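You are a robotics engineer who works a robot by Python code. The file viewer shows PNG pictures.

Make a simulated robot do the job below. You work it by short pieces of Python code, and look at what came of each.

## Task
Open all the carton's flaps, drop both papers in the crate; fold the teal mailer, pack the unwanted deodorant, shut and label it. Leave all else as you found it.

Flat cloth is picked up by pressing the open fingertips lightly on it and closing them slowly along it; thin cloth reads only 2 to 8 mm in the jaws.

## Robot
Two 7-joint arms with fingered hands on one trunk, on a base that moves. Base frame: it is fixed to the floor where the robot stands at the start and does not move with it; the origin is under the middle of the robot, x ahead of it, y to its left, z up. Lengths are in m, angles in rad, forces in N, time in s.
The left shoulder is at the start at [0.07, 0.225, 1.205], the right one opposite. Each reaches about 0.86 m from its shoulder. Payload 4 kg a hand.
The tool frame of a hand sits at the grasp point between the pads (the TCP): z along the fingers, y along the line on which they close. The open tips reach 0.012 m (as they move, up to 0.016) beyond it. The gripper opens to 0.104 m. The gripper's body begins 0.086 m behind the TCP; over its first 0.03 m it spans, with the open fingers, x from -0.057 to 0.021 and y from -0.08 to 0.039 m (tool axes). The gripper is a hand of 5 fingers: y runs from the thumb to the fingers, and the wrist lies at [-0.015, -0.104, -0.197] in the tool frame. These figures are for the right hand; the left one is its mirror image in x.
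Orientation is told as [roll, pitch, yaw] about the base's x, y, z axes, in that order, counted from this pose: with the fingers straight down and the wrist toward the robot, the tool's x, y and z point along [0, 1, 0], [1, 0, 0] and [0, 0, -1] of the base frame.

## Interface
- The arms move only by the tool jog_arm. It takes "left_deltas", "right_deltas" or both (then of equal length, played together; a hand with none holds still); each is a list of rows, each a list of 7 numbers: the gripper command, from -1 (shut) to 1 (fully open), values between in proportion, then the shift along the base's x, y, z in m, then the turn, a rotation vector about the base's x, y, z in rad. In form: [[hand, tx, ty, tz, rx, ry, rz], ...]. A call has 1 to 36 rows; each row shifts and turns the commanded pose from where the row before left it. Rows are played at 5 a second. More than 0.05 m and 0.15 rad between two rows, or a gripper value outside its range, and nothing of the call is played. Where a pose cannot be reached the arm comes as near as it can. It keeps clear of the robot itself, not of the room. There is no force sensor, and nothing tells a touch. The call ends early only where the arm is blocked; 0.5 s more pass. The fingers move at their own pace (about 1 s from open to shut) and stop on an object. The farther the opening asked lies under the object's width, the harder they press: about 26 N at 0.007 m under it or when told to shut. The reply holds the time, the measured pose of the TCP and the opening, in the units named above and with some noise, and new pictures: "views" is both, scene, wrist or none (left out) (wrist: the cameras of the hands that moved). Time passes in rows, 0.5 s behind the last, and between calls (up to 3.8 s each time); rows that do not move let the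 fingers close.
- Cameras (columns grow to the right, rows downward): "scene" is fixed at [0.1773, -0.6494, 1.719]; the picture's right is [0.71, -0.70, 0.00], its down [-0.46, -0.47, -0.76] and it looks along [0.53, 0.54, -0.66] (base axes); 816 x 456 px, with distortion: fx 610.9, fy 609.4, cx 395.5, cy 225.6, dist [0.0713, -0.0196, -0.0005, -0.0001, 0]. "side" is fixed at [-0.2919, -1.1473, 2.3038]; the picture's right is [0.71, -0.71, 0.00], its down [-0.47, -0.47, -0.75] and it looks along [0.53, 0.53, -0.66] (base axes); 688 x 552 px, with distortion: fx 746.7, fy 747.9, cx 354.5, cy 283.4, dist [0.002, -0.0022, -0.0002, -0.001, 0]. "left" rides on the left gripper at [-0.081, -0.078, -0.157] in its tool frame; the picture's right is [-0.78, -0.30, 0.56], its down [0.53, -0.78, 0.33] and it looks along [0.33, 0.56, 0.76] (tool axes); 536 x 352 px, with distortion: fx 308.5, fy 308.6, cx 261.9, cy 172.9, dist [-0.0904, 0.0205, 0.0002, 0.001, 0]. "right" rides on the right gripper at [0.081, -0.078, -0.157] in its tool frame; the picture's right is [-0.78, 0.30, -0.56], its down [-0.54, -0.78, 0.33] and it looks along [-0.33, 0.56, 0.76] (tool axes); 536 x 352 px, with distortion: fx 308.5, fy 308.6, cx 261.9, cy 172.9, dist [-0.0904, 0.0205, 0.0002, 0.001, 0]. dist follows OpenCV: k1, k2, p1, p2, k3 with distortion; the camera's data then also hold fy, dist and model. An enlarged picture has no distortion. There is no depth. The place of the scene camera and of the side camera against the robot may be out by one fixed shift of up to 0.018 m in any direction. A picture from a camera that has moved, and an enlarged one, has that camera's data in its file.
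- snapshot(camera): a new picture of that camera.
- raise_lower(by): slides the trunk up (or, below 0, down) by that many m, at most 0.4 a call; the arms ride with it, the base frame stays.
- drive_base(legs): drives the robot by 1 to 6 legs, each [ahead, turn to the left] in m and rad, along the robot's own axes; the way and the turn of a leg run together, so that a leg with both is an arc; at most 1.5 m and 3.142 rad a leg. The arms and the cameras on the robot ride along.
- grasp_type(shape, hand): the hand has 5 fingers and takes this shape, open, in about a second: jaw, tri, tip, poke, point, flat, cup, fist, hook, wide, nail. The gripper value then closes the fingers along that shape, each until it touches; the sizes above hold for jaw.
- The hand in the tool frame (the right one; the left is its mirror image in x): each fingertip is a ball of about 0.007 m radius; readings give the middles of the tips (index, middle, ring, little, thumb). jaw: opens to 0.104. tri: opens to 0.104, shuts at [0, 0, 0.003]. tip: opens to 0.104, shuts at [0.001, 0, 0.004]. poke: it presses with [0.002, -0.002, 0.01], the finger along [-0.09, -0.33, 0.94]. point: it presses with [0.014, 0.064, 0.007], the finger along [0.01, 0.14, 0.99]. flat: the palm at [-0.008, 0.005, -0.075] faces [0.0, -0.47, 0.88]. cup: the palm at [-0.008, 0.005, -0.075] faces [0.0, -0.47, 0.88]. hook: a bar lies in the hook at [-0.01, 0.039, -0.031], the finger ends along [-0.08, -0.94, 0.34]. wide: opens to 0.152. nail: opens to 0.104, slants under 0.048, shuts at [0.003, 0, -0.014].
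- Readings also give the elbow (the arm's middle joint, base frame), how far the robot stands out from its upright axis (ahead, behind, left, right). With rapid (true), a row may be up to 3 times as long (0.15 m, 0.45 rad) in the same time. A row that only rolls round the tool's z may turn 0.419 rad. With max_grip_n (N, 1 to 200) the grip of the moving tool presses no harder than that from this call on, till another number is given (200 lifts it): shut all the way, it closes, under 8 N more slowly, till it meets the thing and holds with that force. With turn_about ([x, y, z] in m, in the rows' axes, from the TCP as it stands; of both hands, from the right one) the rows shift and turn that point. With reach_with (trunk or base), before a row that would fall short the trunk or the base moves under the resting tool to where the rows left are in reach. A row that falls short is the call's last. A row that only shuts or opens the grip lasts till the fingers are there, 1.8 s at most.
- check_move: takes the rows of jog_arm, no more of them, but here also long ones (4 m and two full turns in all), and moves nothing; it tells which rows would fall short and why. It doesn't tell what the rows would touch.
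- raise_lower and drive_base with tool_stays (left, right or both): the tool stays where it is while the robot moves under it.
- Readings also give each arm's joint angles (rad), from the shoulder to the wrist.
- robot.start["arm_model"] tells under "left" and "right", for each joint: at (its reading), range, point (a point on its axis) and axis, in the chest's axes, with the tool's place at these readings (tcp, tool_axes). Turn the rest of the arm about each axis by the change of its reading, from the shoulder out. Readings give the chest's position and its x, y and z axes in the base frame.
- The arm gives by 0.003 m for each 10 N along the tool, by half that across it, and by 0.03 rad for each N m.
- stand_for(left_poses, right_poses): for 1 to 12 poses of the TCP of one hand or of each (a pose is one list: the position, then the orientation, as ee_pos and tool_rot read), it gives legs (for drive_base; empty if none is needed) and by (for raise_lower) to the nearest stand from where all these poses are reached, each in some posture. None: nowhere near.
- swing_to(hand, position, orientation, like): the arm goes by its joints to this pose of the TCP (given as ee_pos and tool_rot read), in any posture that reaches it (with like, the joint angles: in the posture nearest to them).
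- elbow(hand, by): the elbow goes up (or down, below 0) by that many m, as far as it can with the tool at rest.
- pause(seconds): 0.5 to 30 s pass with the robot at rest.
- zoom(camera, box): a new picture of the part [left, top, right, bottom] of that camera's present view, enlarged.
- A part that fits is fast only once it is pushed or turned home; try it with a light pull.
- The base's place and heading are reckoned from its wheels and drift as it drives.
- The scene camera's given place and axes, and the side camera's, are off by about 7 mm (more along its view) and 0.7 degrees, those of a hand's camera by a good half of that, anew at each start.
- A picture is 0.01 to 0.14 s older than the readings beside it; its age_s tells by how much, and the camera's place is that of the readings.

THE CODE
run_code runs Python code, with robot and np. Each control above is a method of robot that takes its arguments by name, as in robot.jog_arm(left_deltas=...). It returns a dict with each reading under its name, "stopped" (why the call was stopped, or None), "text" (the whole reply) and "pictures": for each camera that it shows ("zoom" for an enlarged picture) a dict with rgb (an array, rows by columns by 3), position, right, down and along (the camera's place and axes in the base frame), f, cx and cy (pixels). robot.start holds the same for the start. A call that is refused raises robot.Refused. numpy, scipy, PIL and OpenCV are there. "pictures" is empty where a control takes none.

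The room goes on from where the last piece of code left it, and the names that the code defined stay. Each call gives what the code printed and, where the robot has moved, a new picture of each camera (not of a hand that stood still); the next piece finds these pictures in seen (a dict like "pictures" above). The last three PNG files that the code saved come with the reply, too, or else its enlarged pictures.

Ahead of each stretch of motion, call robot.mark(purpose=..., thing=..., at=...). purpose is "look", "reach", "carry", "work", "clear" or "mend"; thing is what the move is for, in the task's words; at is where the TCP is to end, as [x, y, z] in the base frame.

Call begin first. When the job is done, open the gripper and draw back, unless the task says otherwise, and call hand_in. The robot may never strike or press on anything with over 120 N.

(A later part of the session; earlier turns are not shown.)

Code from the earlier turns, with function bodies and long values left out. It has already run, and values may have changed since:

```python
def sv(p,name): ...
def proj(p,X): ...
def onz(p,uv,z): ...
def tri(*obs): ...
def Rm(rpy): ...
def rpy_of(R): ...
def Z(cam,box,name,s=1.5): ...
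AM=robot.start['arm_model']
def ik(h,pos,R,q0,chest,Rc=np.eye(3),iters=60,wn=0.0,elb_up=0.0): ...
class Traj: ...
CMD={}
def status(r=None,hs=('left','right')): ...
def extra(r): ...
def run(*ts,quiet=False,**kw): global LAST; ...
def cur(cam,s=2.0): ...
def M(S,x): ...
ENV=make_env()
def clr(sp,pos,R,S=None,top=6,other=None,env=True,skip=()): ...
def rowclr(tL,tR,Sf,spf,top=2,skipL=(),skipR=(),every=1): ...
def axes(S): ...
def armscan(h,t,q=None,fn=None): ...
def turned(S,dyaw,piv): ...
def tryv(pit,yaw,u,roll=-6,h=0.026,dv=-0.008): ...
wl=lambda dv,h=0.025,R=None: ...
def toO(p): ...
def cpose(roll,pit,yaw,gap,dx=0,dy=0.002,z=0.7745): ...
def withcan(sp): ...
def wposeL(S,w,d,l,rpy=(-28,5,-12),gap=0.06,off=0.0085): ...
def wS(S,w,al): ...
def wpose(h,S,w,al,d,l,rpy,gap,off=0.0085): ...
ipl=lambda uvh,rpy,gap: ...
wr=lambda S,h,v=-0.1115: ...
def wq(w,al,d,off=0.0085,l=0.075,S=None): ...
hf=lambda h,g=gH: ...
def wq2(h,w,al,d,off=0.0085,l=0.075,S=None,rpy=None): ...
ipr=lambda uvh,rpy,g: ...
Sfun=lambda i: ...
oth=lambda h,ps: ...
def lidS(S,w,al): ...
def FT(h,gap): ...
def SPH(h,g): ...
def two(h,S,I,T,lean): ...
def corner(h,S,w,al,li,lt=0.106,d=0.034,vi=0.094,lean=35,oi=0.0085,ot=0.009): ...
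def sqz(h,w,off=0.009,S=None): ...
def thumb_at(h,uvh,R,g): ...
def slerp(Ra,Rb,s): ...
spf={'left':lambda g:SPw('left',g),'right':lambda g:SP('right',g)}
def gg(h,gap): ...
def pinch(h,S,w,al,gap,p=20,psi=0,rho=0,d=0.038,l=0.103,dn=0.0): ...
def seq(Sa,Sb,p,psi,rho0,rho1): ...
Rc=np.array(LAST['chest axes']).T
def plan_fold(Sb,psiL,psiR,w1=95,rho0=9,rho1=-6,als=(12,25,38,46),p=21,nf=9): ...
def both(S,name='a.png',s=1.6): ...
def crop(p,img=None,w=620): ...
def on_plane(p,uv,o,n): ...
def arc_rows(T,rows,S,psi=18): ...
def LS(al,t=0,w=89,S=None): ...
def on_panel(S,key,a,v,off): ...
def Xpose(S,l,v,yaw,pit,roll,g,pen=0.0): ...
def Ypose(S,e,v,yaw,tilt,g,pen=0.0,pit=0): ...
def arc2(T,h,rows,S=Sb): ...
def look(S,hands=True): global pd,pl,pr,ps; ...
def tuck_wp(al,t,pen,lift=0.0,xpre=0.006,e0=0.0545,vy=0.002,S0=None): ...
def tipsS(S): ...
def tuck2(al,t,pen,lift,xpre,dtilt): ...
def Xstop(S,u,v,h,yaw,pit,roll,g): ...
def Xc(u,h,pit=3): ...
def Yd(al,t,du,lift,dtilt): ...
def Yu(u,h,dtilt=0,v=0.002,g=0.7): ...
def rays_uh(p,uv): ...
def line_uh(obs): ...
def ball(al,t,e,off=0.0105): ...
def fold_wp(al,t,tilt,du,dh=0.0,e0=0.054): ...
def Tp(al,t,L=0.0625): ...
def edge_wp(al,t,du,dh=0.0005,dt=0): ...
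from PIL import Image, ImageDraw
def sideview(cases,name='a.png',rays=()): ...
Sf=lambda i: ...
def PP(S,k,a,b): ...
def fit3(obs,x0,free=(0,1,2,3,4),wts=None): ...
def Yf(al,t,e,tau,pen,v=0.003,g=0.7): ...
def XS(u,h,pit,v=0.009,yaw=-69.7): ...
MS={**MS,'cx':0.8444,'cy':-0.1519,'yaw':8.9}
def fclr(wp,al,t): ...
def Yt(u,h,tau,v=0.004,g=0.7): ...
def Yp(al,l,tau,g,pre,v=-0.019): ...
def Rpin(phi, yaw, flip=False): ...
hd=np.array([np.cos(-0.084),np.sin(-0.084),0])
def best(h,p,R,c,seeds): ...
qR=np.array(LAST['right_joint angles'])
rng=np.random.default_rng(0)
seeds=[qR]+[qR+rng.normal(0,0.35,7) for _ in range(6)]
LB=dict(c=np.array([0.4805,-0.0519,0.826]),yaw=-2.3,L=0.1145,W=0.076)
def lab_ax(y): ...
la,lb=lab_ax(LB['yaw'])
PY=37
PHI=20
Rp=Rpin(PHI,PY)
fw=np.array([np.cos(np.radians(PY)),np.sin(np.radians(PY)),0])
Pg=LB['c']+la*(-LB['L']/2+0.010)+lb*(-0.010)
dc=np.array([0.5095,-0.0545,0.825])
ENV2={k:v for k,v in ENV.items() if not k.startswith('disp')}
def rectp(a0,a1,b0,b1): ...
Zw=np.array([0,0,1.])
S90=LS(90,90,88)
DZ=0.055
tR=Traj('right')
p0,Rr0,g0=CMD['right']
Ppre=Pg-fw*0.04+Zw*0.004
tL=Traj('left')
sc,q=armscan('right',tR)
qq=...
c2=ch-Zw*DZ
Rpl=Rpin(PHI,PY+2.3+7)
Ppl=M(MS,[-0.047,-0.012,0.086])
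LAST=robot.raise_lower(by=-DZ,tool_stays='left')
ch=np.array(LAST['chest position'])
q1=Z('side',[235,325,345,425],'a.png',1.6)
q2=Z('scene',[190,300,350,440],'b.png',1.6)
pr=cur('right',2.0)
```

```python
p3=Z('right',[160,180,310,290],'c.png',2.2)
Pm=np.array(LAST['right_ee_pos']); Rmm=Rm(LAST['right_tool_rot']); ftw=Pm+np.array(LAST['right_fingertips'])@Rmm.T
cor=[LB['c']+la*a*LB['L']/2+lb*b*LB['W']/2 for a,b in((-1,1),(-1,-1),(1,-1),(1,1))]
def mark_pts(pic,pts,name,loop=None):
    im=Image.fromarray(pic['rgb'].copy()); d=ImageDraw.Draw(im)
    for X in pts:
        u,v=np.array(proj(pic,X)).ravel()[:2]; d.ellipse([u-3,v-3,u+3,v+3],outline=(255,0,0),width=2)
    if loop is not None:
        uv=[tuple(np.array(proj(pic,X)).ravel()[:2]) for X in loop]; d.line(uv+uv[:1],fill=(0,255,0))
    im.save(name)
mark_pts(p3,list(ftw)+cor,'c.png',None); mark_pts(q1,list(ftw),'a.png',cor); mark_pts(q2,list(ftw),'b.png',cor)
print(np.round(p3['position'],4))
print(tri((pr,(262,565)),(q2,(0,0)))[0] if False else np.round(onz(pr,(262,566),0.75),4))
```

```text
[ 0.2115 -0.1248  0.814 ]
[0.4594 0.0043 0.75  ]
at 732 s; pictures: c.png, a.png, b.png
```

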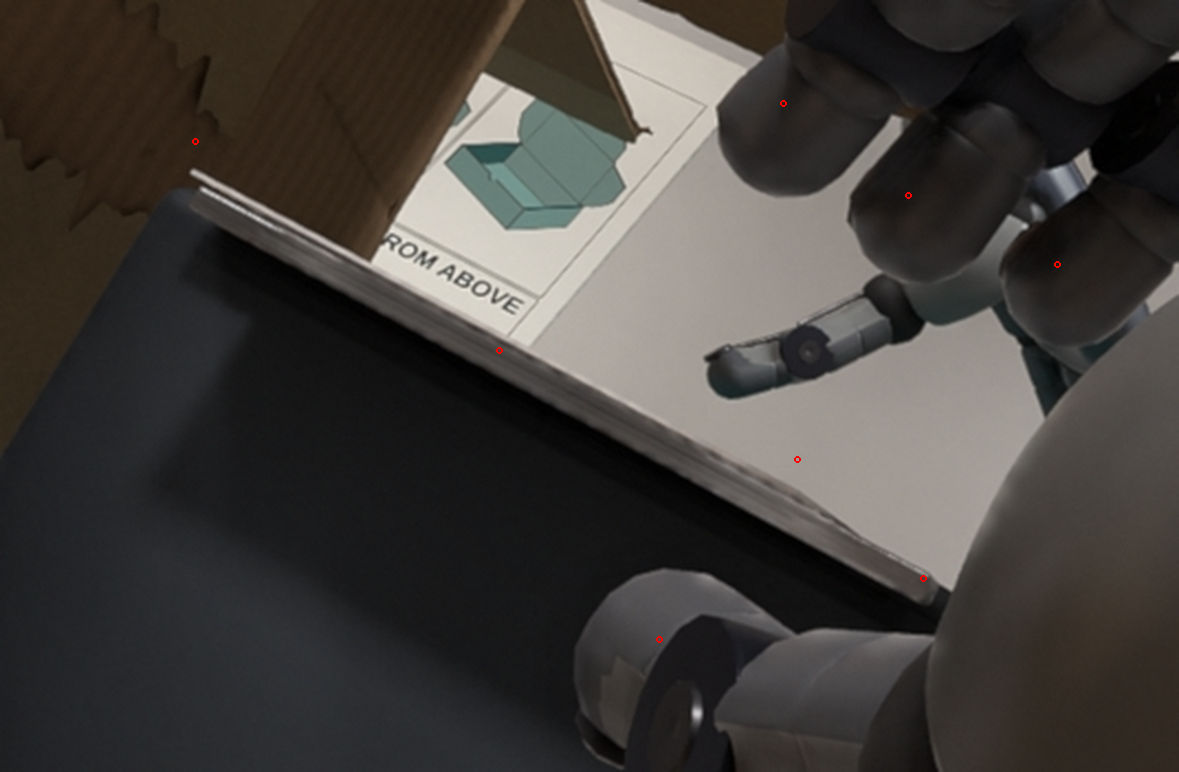

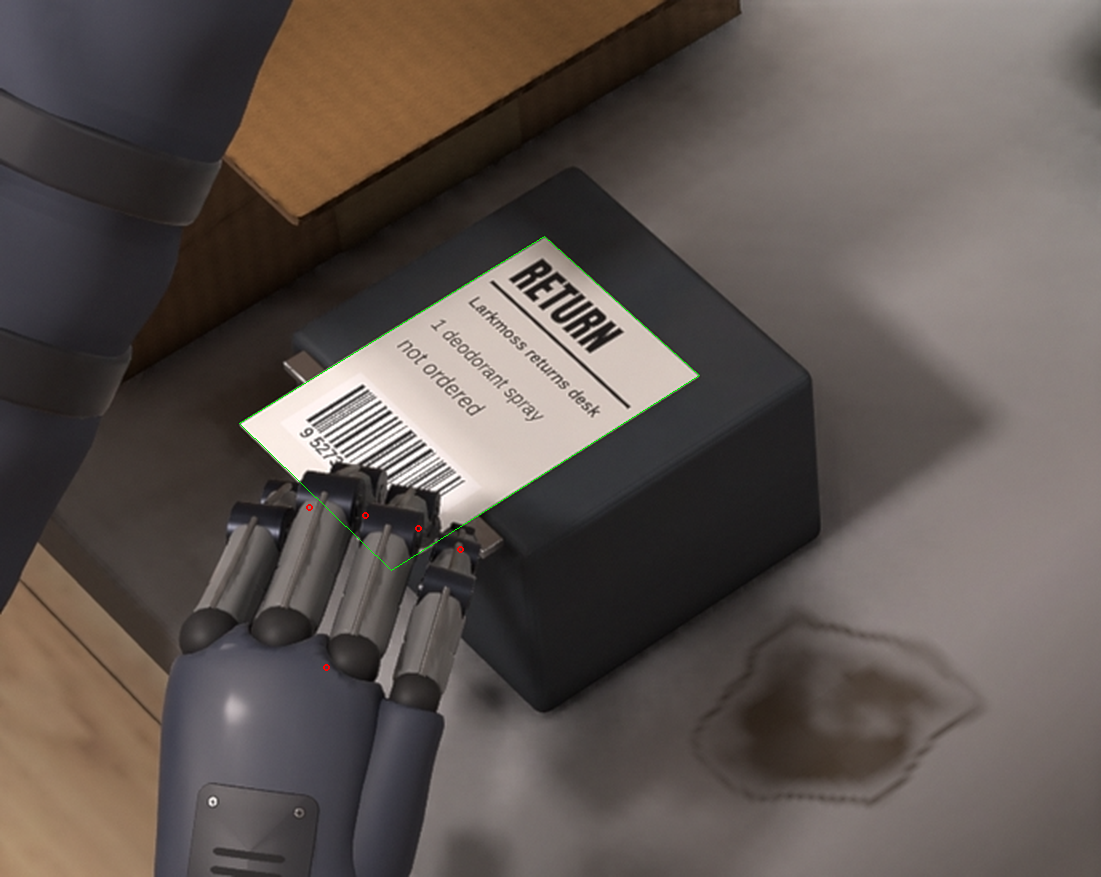

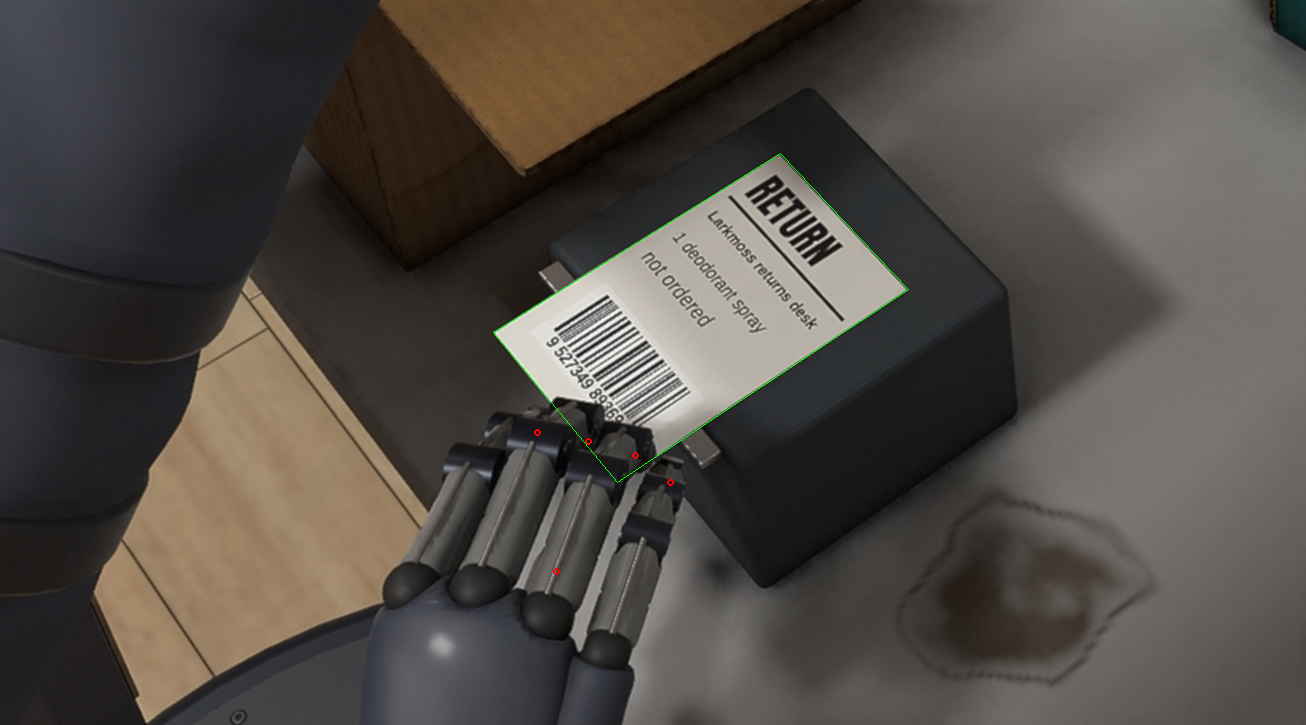

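```python
Pgc=Pg+np.array([0.0012,0.001,-0.0012])
tR=Traj('right'); tR.via([(Pgc,Rp,-0.3)],n=4); tR.hold(1); tR.add(Pgc,Rp,-1.0)
robot.mark(purpose='reach',thing='label on the dispenser',at=[float(x) for x in Pgc])
run(tR,views='none',max_grip_n=10)
print(np.round(LAST['right_fingertips'],4).tolist())
q1=Z('side',[245,335,335,415],'a.png',1.6)
q2=Z('scene',[215,315,355,425],'b.png',1.6)
p3=Z('right',[110,130,330,290],'c.png',2.2)
```

```text
TEXT: ["right joints allow a turn about the tool's z of: [5.934, -2.793]"]
t 735.6 stopped None chest [0.3457, 0.0585, 1.3182] base [0.3462, 0.0576, -0.084]
  right jaw pos [0.4319, -0.0582, 0.8274] rpy [ -0.1 -70.4  37. ] gap 0.0002 err mm [-2.2  0.8  2.6] deg [ 0.2 -0.4 -0.1]
    q [-0.845, 0.216, -0.178, 1.269, -0.426, 1.513, 0.178] elbow [0.1626, -0.2208, 1.0888]
[[0.0066, 0.0034, 0.0041], [-0.0113, 0.0047, 0.0045], [-0.0286, 0.0041, 0.0003], [-0.0417, 0.0031, -0.0121], [-0.0006, -0.0092, 0.0025]]
at 736 s; pictures: scene, right, side, a.png, b.png, c.png
```

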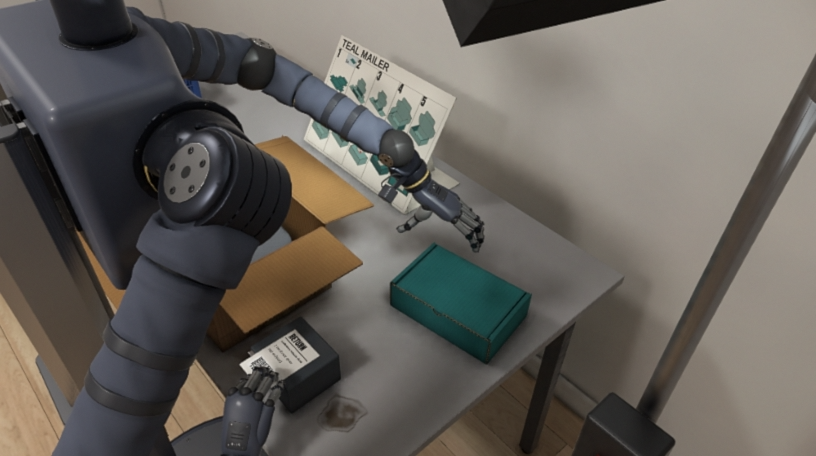

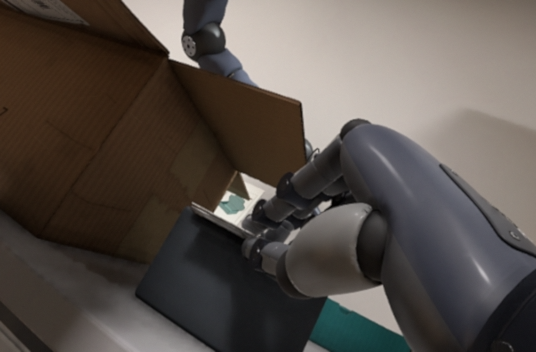

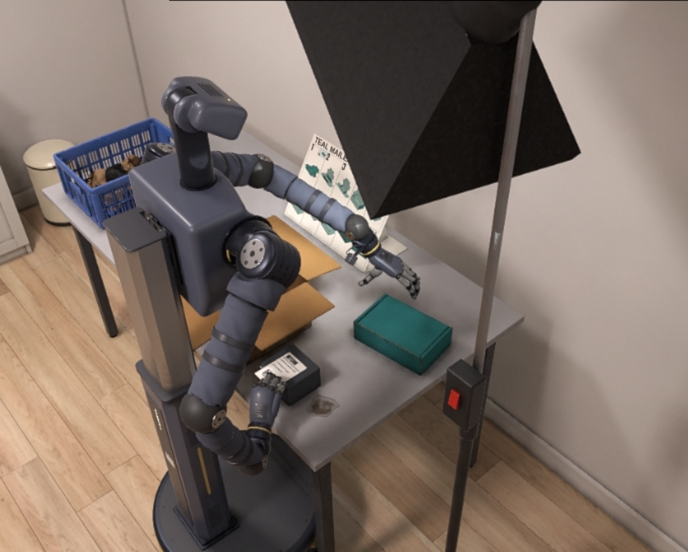

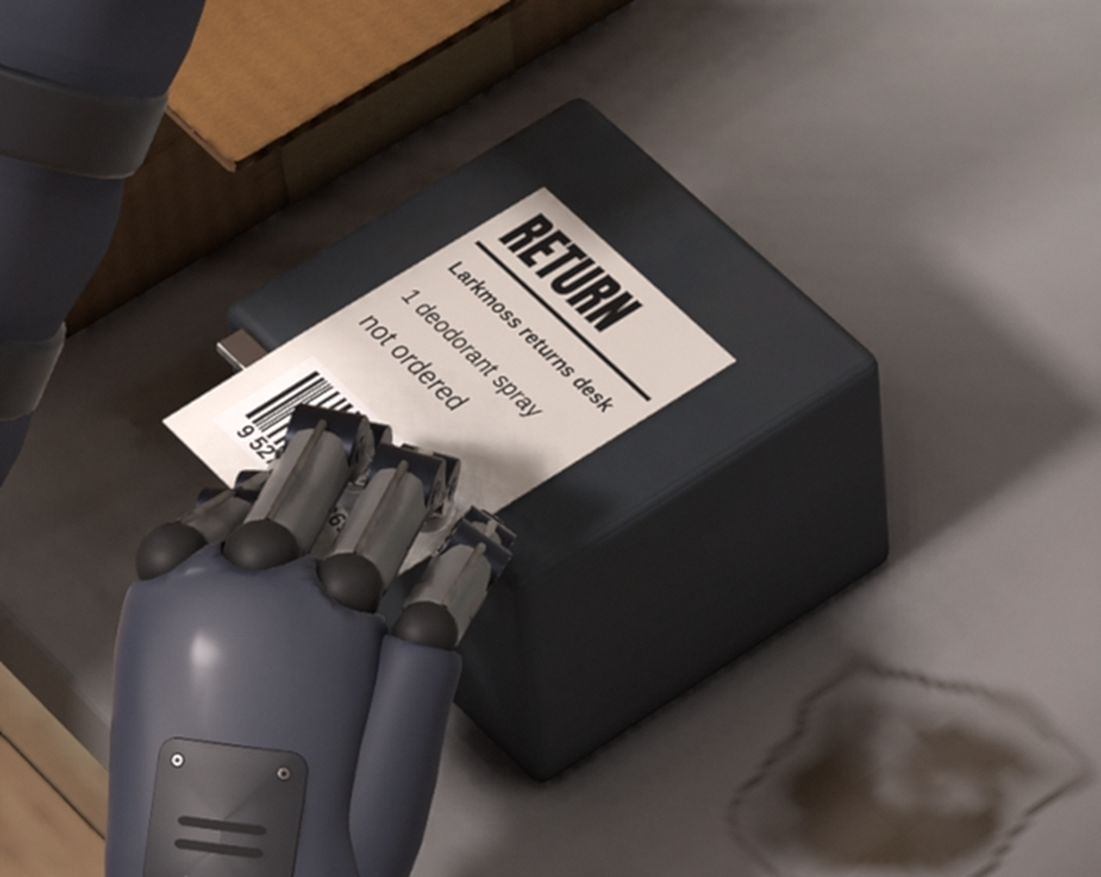

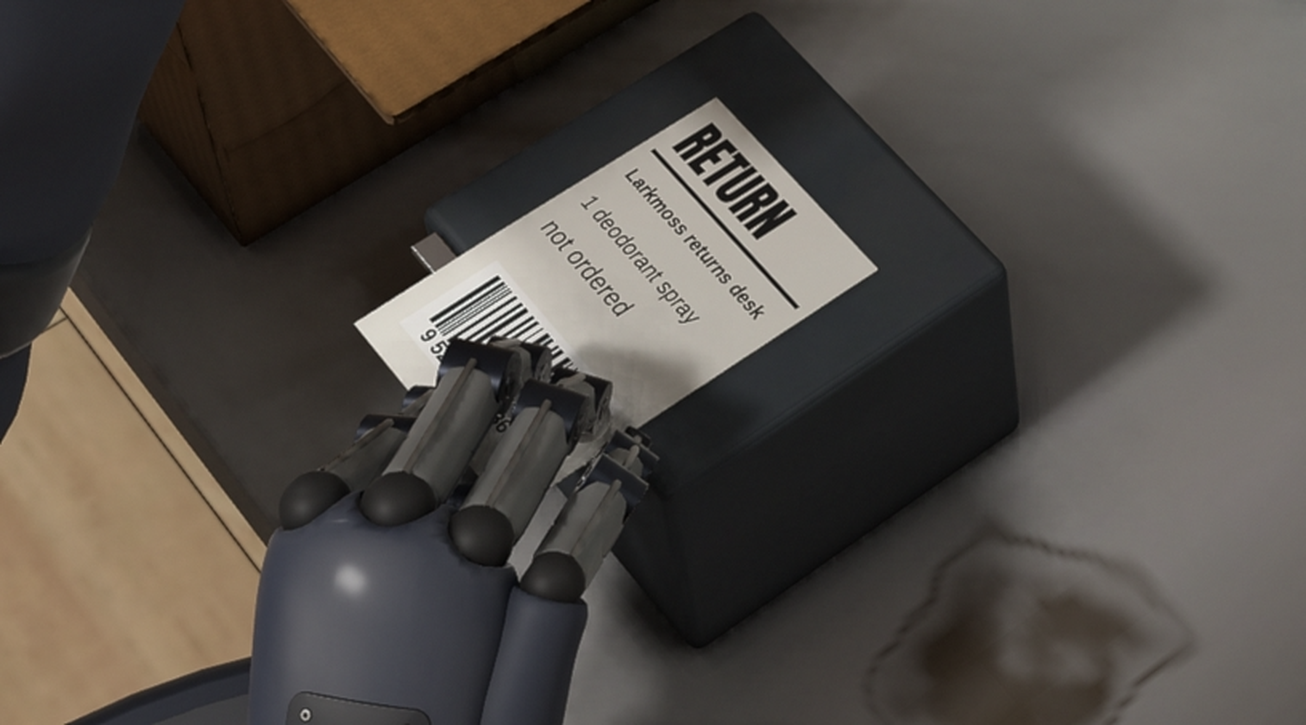

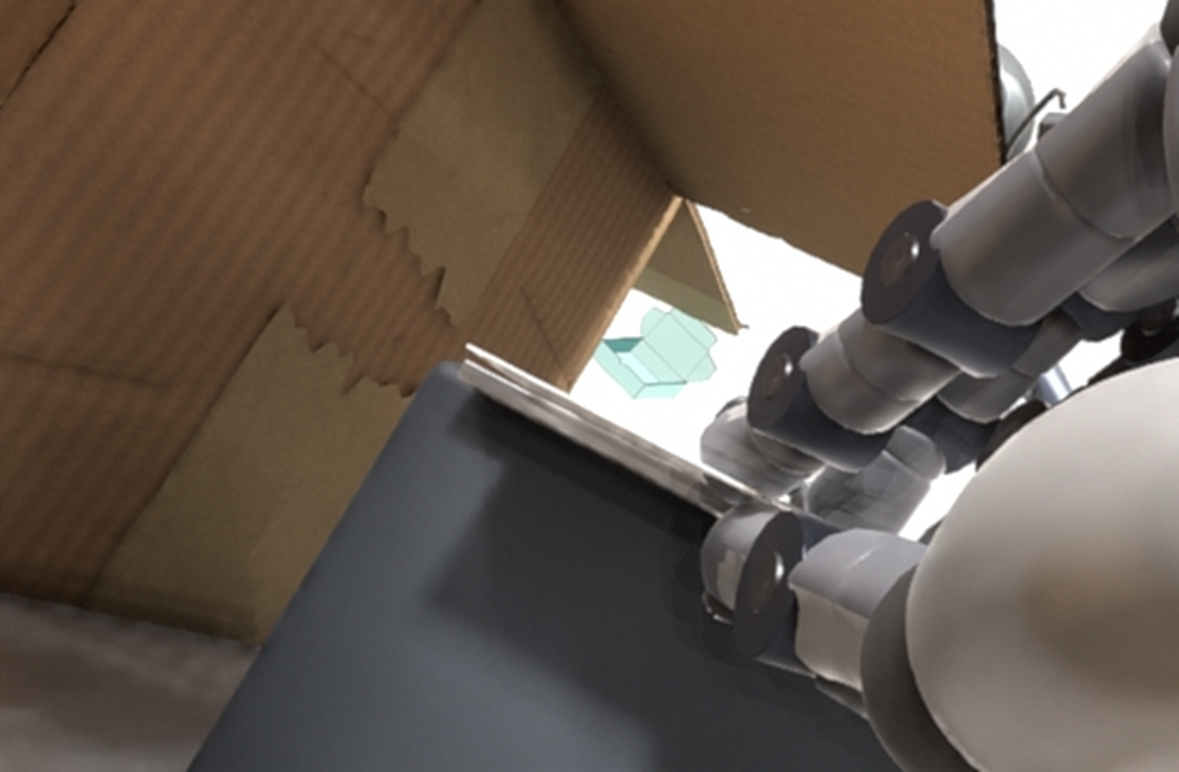

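```python
tR=Traj('right'); tR.via([(Pgc-la*0.012+Zw*0.003,Rp,-1),(Pgc-la*0.026+Zw*0.012,Rp,-1)],n=6,v=0.005,smooth=0.004)
robot.mark(purpose='carry',thing='label: draw it off the dispenser',at=[float(x) for x in tR.p[-1]])
run(tR,views='none')
print(np.round(LAST['right_fingertips'],4).tolist())
q1=Z('side',[235,335,335,415],'a.png',1.6)
q2=Z('scene',[205,315,355,425],'b.png',1.6)
p3=Z('right',[110,130,330,290],'c.png',2.2)
```

```text
TEXT: ["right joints allow a turn about the tool's z of: [5.934, -2.443]"]
t 737.3 stopped None chest [0.3456, 0.0583, 1.3182] base [0.3461, 0.0576, -0.084]
  right jaw pos [0.4061, -0.0585, 0.8377] rpy [ -0.1 -70.1  37. ] gap 0.0002 err mm [-2.  -0.5  0.9] deg [ 0.1 -0.1 -0. ]
    q [-0.913, 0.225, -0.175, 1.297, -0.424, 1.538, 0.15] elbow [0.1438, -0.2234, 1.1054]
[[0.0055, 0.0002, 0.0025], [-0.0114, 0.0043, 0.0043], [-0.0276, 0.0031, -0.0012], [-0.0416, 0.0026, -0.0122], [-0.0016, -0.0065, 0.0017]]
at 737 s; pictures: scene, right, side, a.png, b.png, c.png
```

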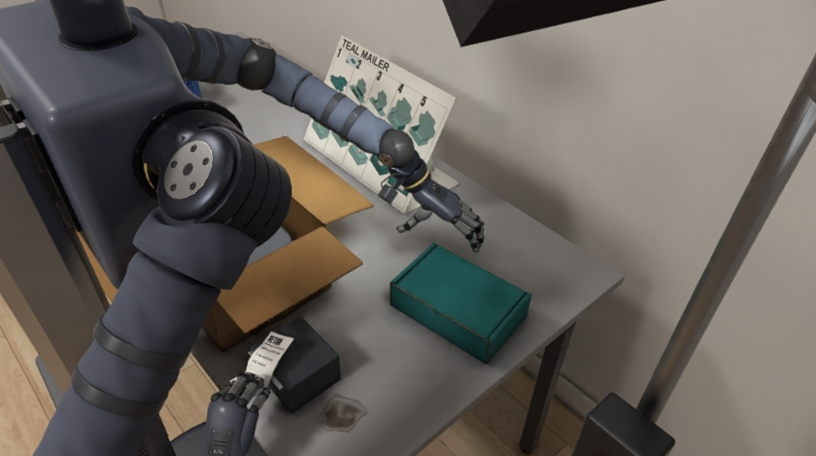

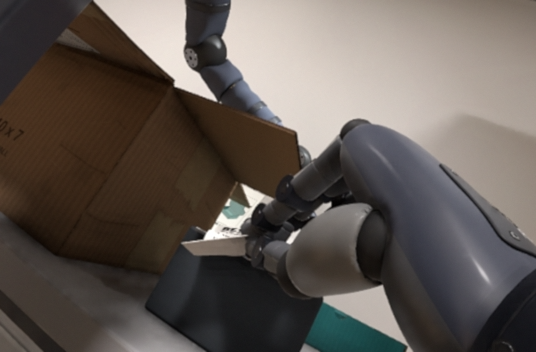

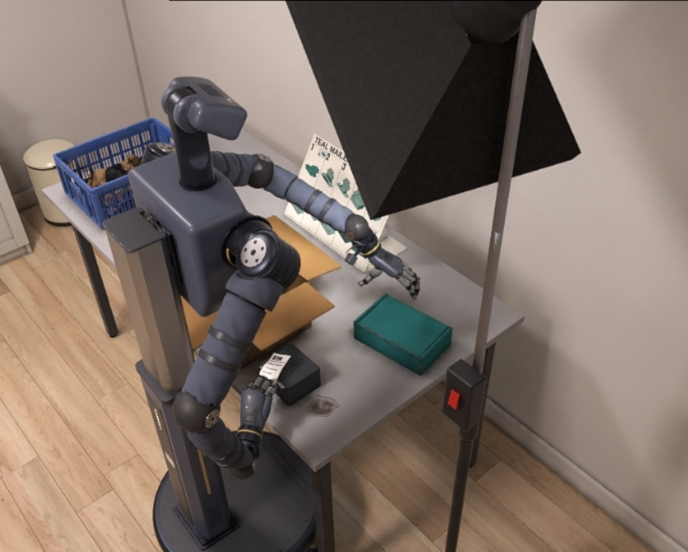

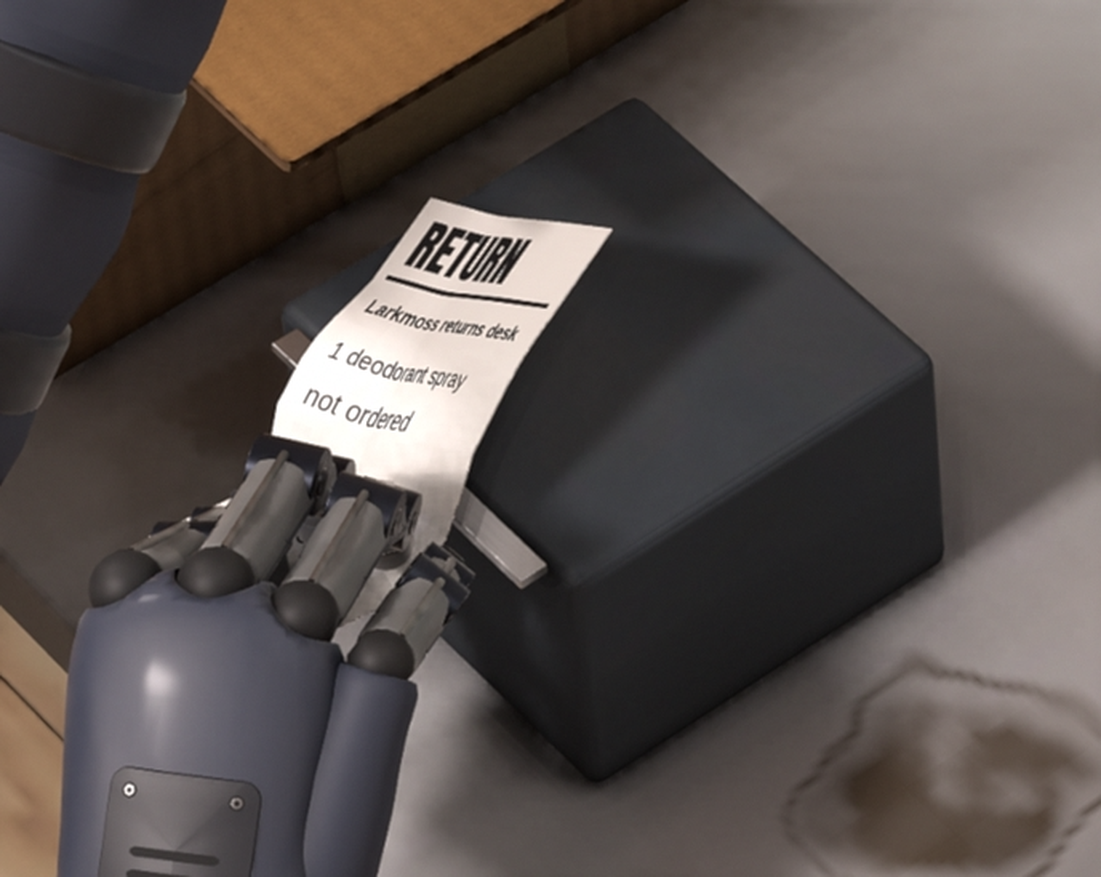

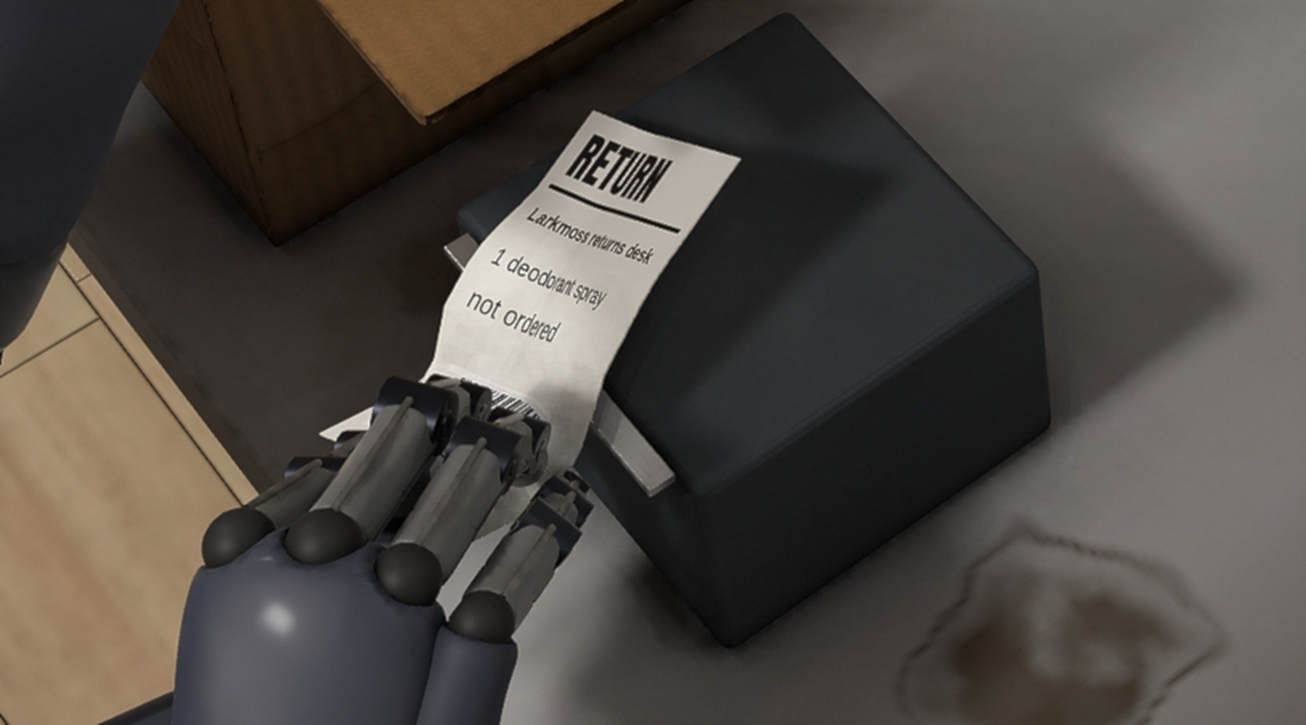

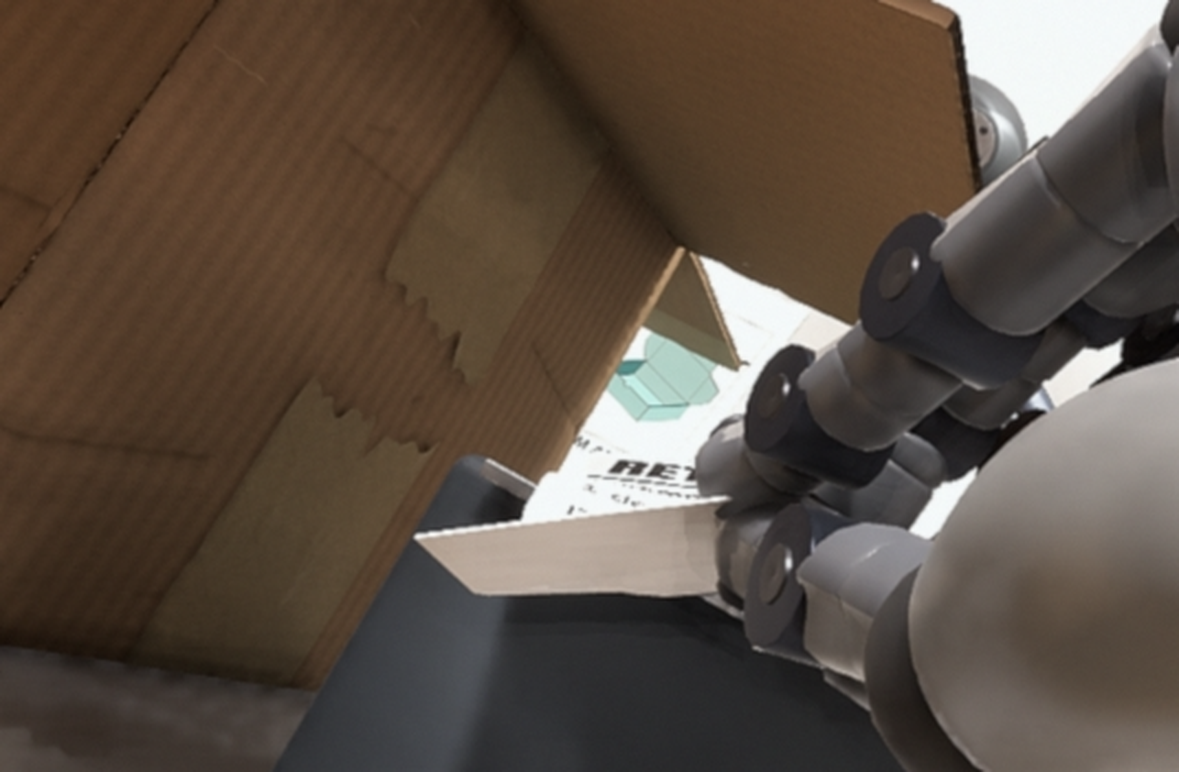

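```python
Pm=np.array(LAST['right_ee_pos']); Rmm=Rm(LAST['right_tool_rot'])
for nm,o in (('near L',((p3,(416,536)),(q2,(319,434)))),('far L',((q1,(430,198)),(q2,(594,111)))),('far R',((q1,(612,229)),(q2,(741,157)))),('far mid',((q1,(497,216)),(q2,(645,134)))),('seg1 L',((p3,(475,595)),(q2,(370,405))))):
    X,e=tri(*o); print(nm,np.round(X,4),np.round(Rmm.T@(X-Pm),4),e)
p3=Z('right',[170,200,290,280],'c.png',2.2)
q1=Z('side',[250,345,305,395],'a.png',1.6)
r_=robot.pause(seconds=0.5) if False else None
print(LAST['right_fingertips'])
```

```text
near L [ 0.3975 -0.0188  0.8104] [ 0.0369 -0.0199  0.0253] [0.0007, 0.0007]
far L [0.5011 0.0008 0.837 ] [-0.0097  0.0372  0.1052] [0.0001, 0.0001]
far R [ 0.508  -0.0626  0.8703] [-0.0646  0.0575  0.0632] [0.0006, 0.0006]
far mid [ 0.5013 -0.0259  0.8515] [-0.0312  0.0454  0.0852] [0.0005, 0.0005]
seg1 L [ 0.413  -0.0216  0.8079] [ 0.0253 -0.0186  0.0362] [0.0033, 0.0033]
[[0.0055, 0.0002, 0.0025], [-0.0114, 0.0043, 0.0043], [-0.0276, 0.0031, -0.0012], [-0.0416, 0.0026, -0.0122], [-0.0016, -0.0065, 0.0017]]
at 737 s; pictures: c.png, a.png
```

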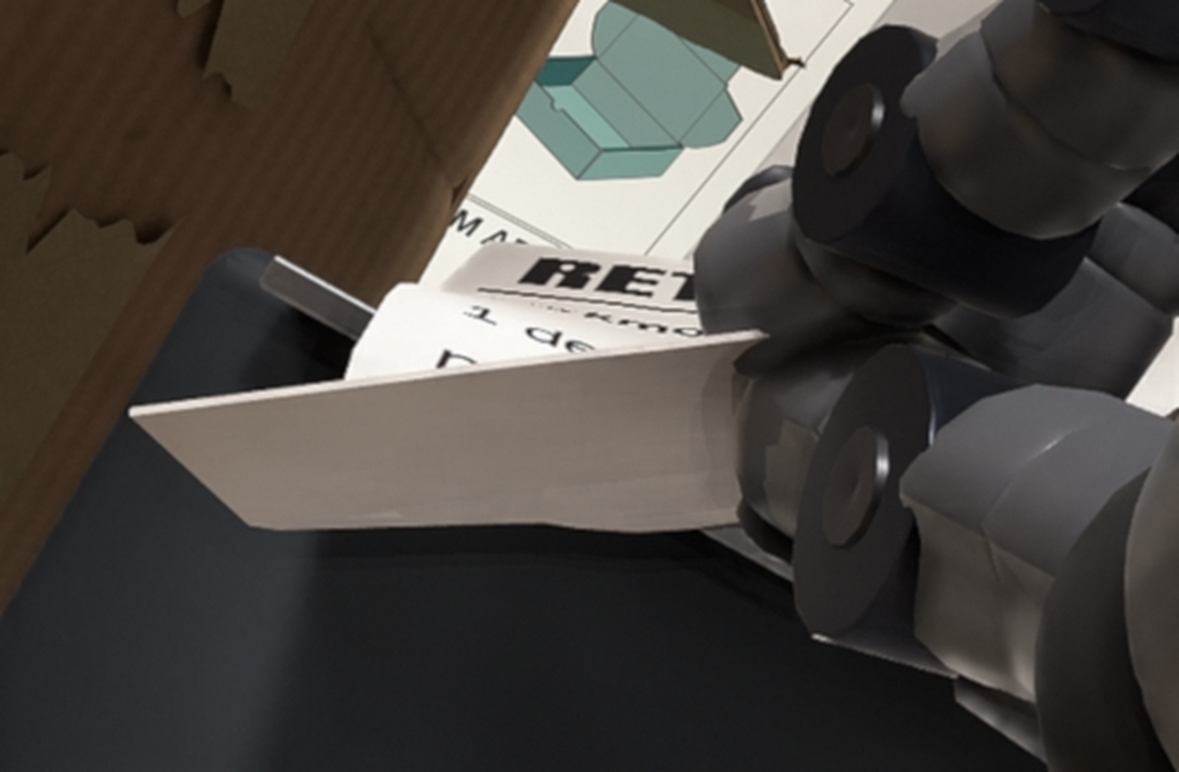

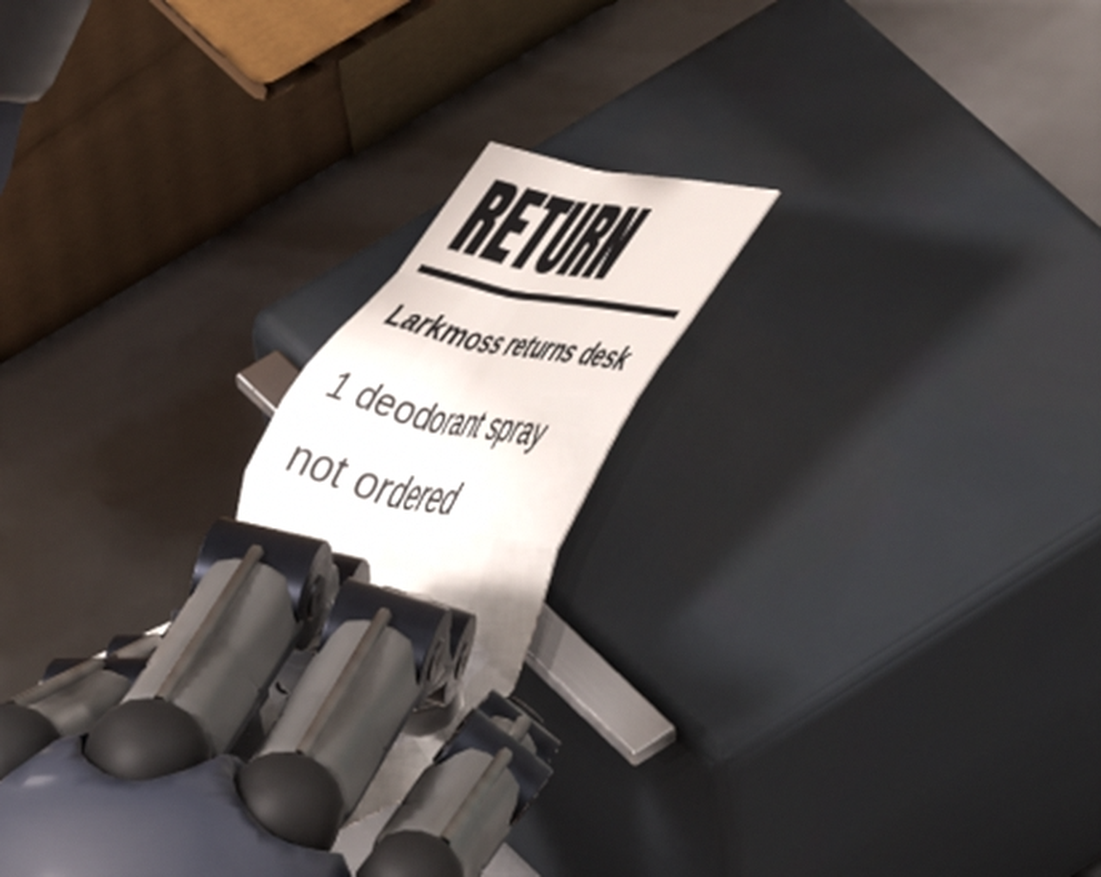

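```python
pd=Z('side',[345,285,460,380],'b.png',1.6); ps=Z('scene',[380,235,540,370],'c.png',1.6); pl=cur('left',2.0); sv(pl,'a.png')
tR=Traj('right'); Rh=Rpin(22,42)
tR.via([(np.array([0.402,-0.075,0.868]),Rp,-1),(np.array([0.412,-0.13,0.905]),Rp,-1),(np.array([0.48,-0.19,0.93]),slerp(Rp,Rh,0.3),-1),(np.array([0.64,-0.20,0.935]),slerp(Rp,Rh,0.8),-1),(np.array([0.755,-0.178,0.93]),Rh,-1)],v=0.028,w=0.1,smooth=0.025)
print(len(tR)); rowclr(None,tR,S90,spf,top=2,every=2); print(armscan('right',tR)); print(robot.check_move(right_deltas=tR.rows())['text'][:200])
```

```text
19
0  || R 20.4 bar ringN+ | 21.2 bar ring3+
2  || R 
4  || R 
6  || R 
8  || R 
10  || R 
12  || R 
14  || R 
16  || R 
18  || R 
([371, 371, 371, 370, 369, 366, 339, 311, 286, 265, 247, 231, 216, 202, 189, 181, 178, 178, 180, 180], array([-0.2805,  0.5976, -0.2008,  1.5376, -0.2773,  0.9345,  0.7667]))
every row is in reach
right fingertips at the last pose, as now bent (base frame): [[0.751, -0.171, 0.93], [0.764, -0.182, 0.933], [0.772, -0.198, 0.934], [0.774, -0.216, 0.937], [0.753, -0.179, 0.924
at 737 s; pictures: scene, side, b.png, c.png, a.png
```

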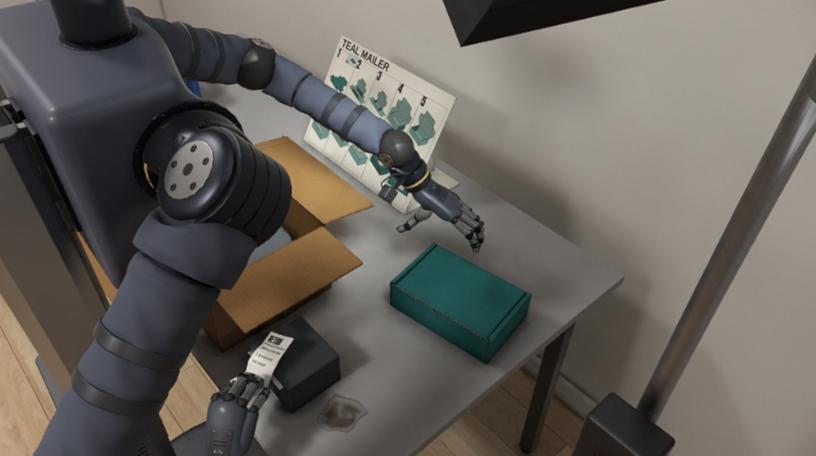

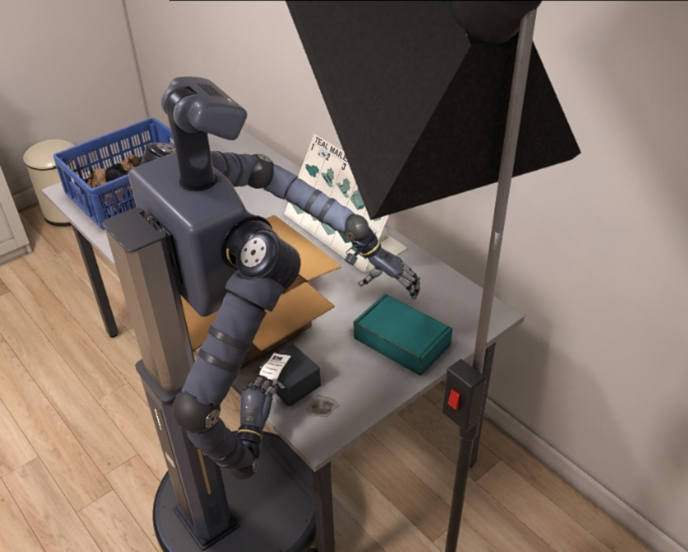

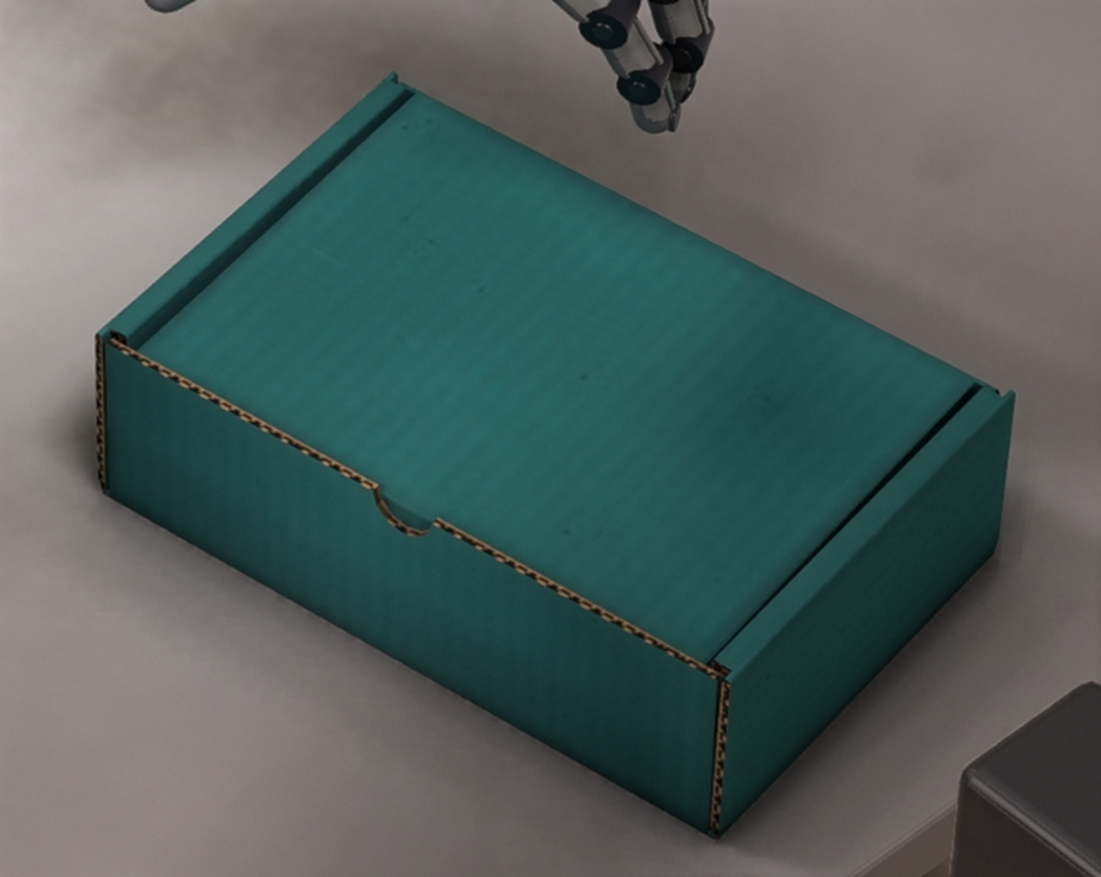

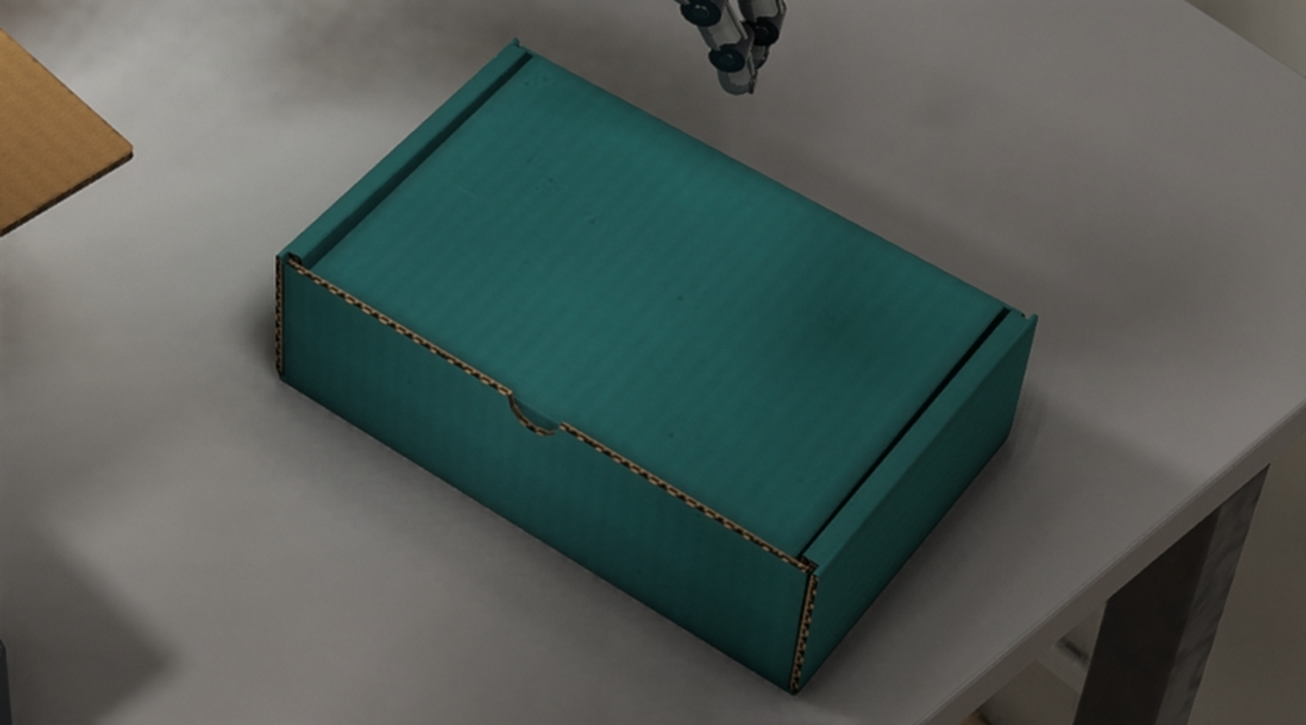

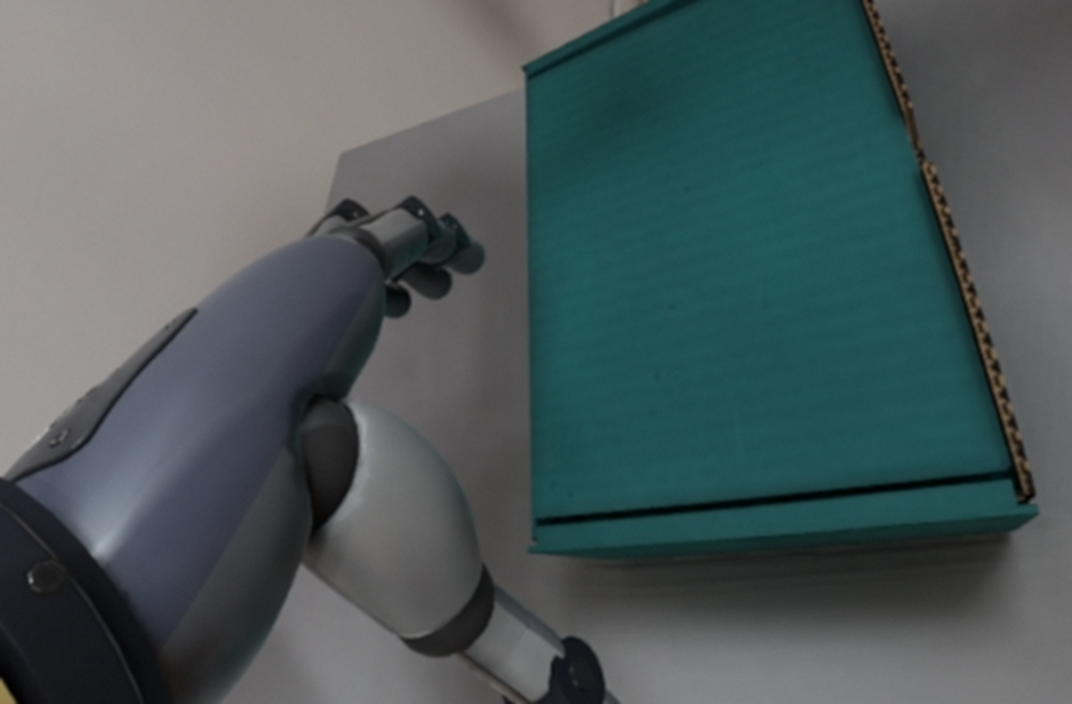

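```python
x0=[MS['cx'],MS['cy'],MS['yaw'],90,90]
H=0.0695
oo=[(pd,(97,335),'uvh',[-0.074,0.117,H],0),(pd,(729,682),'uvh',[-0.074,-0.117,H],0),(pd,(1014,392),'uvh',[0.074,-0.117,H],0),(pd,(391,73),'uvh',[0.074,0.117,H],0),
(ps,(277,257),'uvh',[-0.074,0.117,H],0),(ps,(817,573),'uvh',[-0.074,-0.117,H],0),(ps,(1037,316),'uvh',[0.074,-0.117,H],0),(ps,(515,39),'uvh',[0.074,0.117,H],0),
(pl,(529,550),'uvh',[0.074,0.117,H],0),(pl,(1038,511),'uvh',[-0.074,0.117,H],0),(pl,(523,67),'uvh',[0.074,-0.117,H],0)]
Tf,yf=fit3(oo,x0,free=(0,1,2)); fit3(oo[:8],x0,free=(0,1,2)); fit3(oo[8:],x0,free=(0,1,2))
MS={**MS,'cx':yf[0],'cy':yf[1],'yaw':yf[2]}; U_,V_,Z_=axes(MS); S90=LS(90,90,88)
robot.mark(purpose='carry',thing='label to the lid of the teal mailer',at=[float(x) for x in tR.p[-1]])
run(tR,views='none')
print(np.round(LAST['right_fingertips'],4).tolist())
pd=Z('side',[335,265,460,380],'b.png',1.6); ps=Z('scene',[370,215,540,370],'c.png',1.6); pl=cur('left',1.6); pr=cur('right',1.6); Image.fromarray(np.hstack([pl['rgb'],pr['rgb']])).save('a.png')
```

```text
[ 0.8387 -0.1511  7.9624 90.     90.    ] [1, -5, 2, -2, -3, 2, -2, -1, 2, -5, 3, 1, -1, 1, -2, -1, 4, 0, 0, -2, 1, -5]
[ 0.8383 -0.1514  7.9887 90.     90.    ] [1, -4, 2, -1, -3, 3, -2, 1, 2, -3, 3, 2, -1, 2, -2, 0]
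[ 0.8394 -0.1505  8.1239 90.     90.    ] [3, 2, -2, 0, 0, -3]
TEXT: ["right joints allow a turn about the tool's z of: [4.014, -3.665]"]
t 741.5 stopped None chest [0.3459, 0.0574, 1.3157] base [0.3462, 0.0576, -0.084]
  right jaw pos [0.7529, -0.1776, 0.9315] rpy [  0.6 -68.4  41.4] gap 0.0002 err mm [-2.1  0.4  1.5] deg [ 0.4 -0.1 -0.1]
    q [-0.291, 0.606, -0.206, 1.557, -0.257, 0.925, 0.754] elbow [0.3204, -0.3529, 1.0467]
[[0.0055, 0.0002, 0.0025], [-0.0112, 0.0035, 0.0028], [-0.0276, 0.0031, -0.0012], [-0.0416, 0.0026, -0.0122], [0.0011, -0.005, 0.0013]]
at 741 s; pictures: scene, right, side, b.png, c.png, a.png
```

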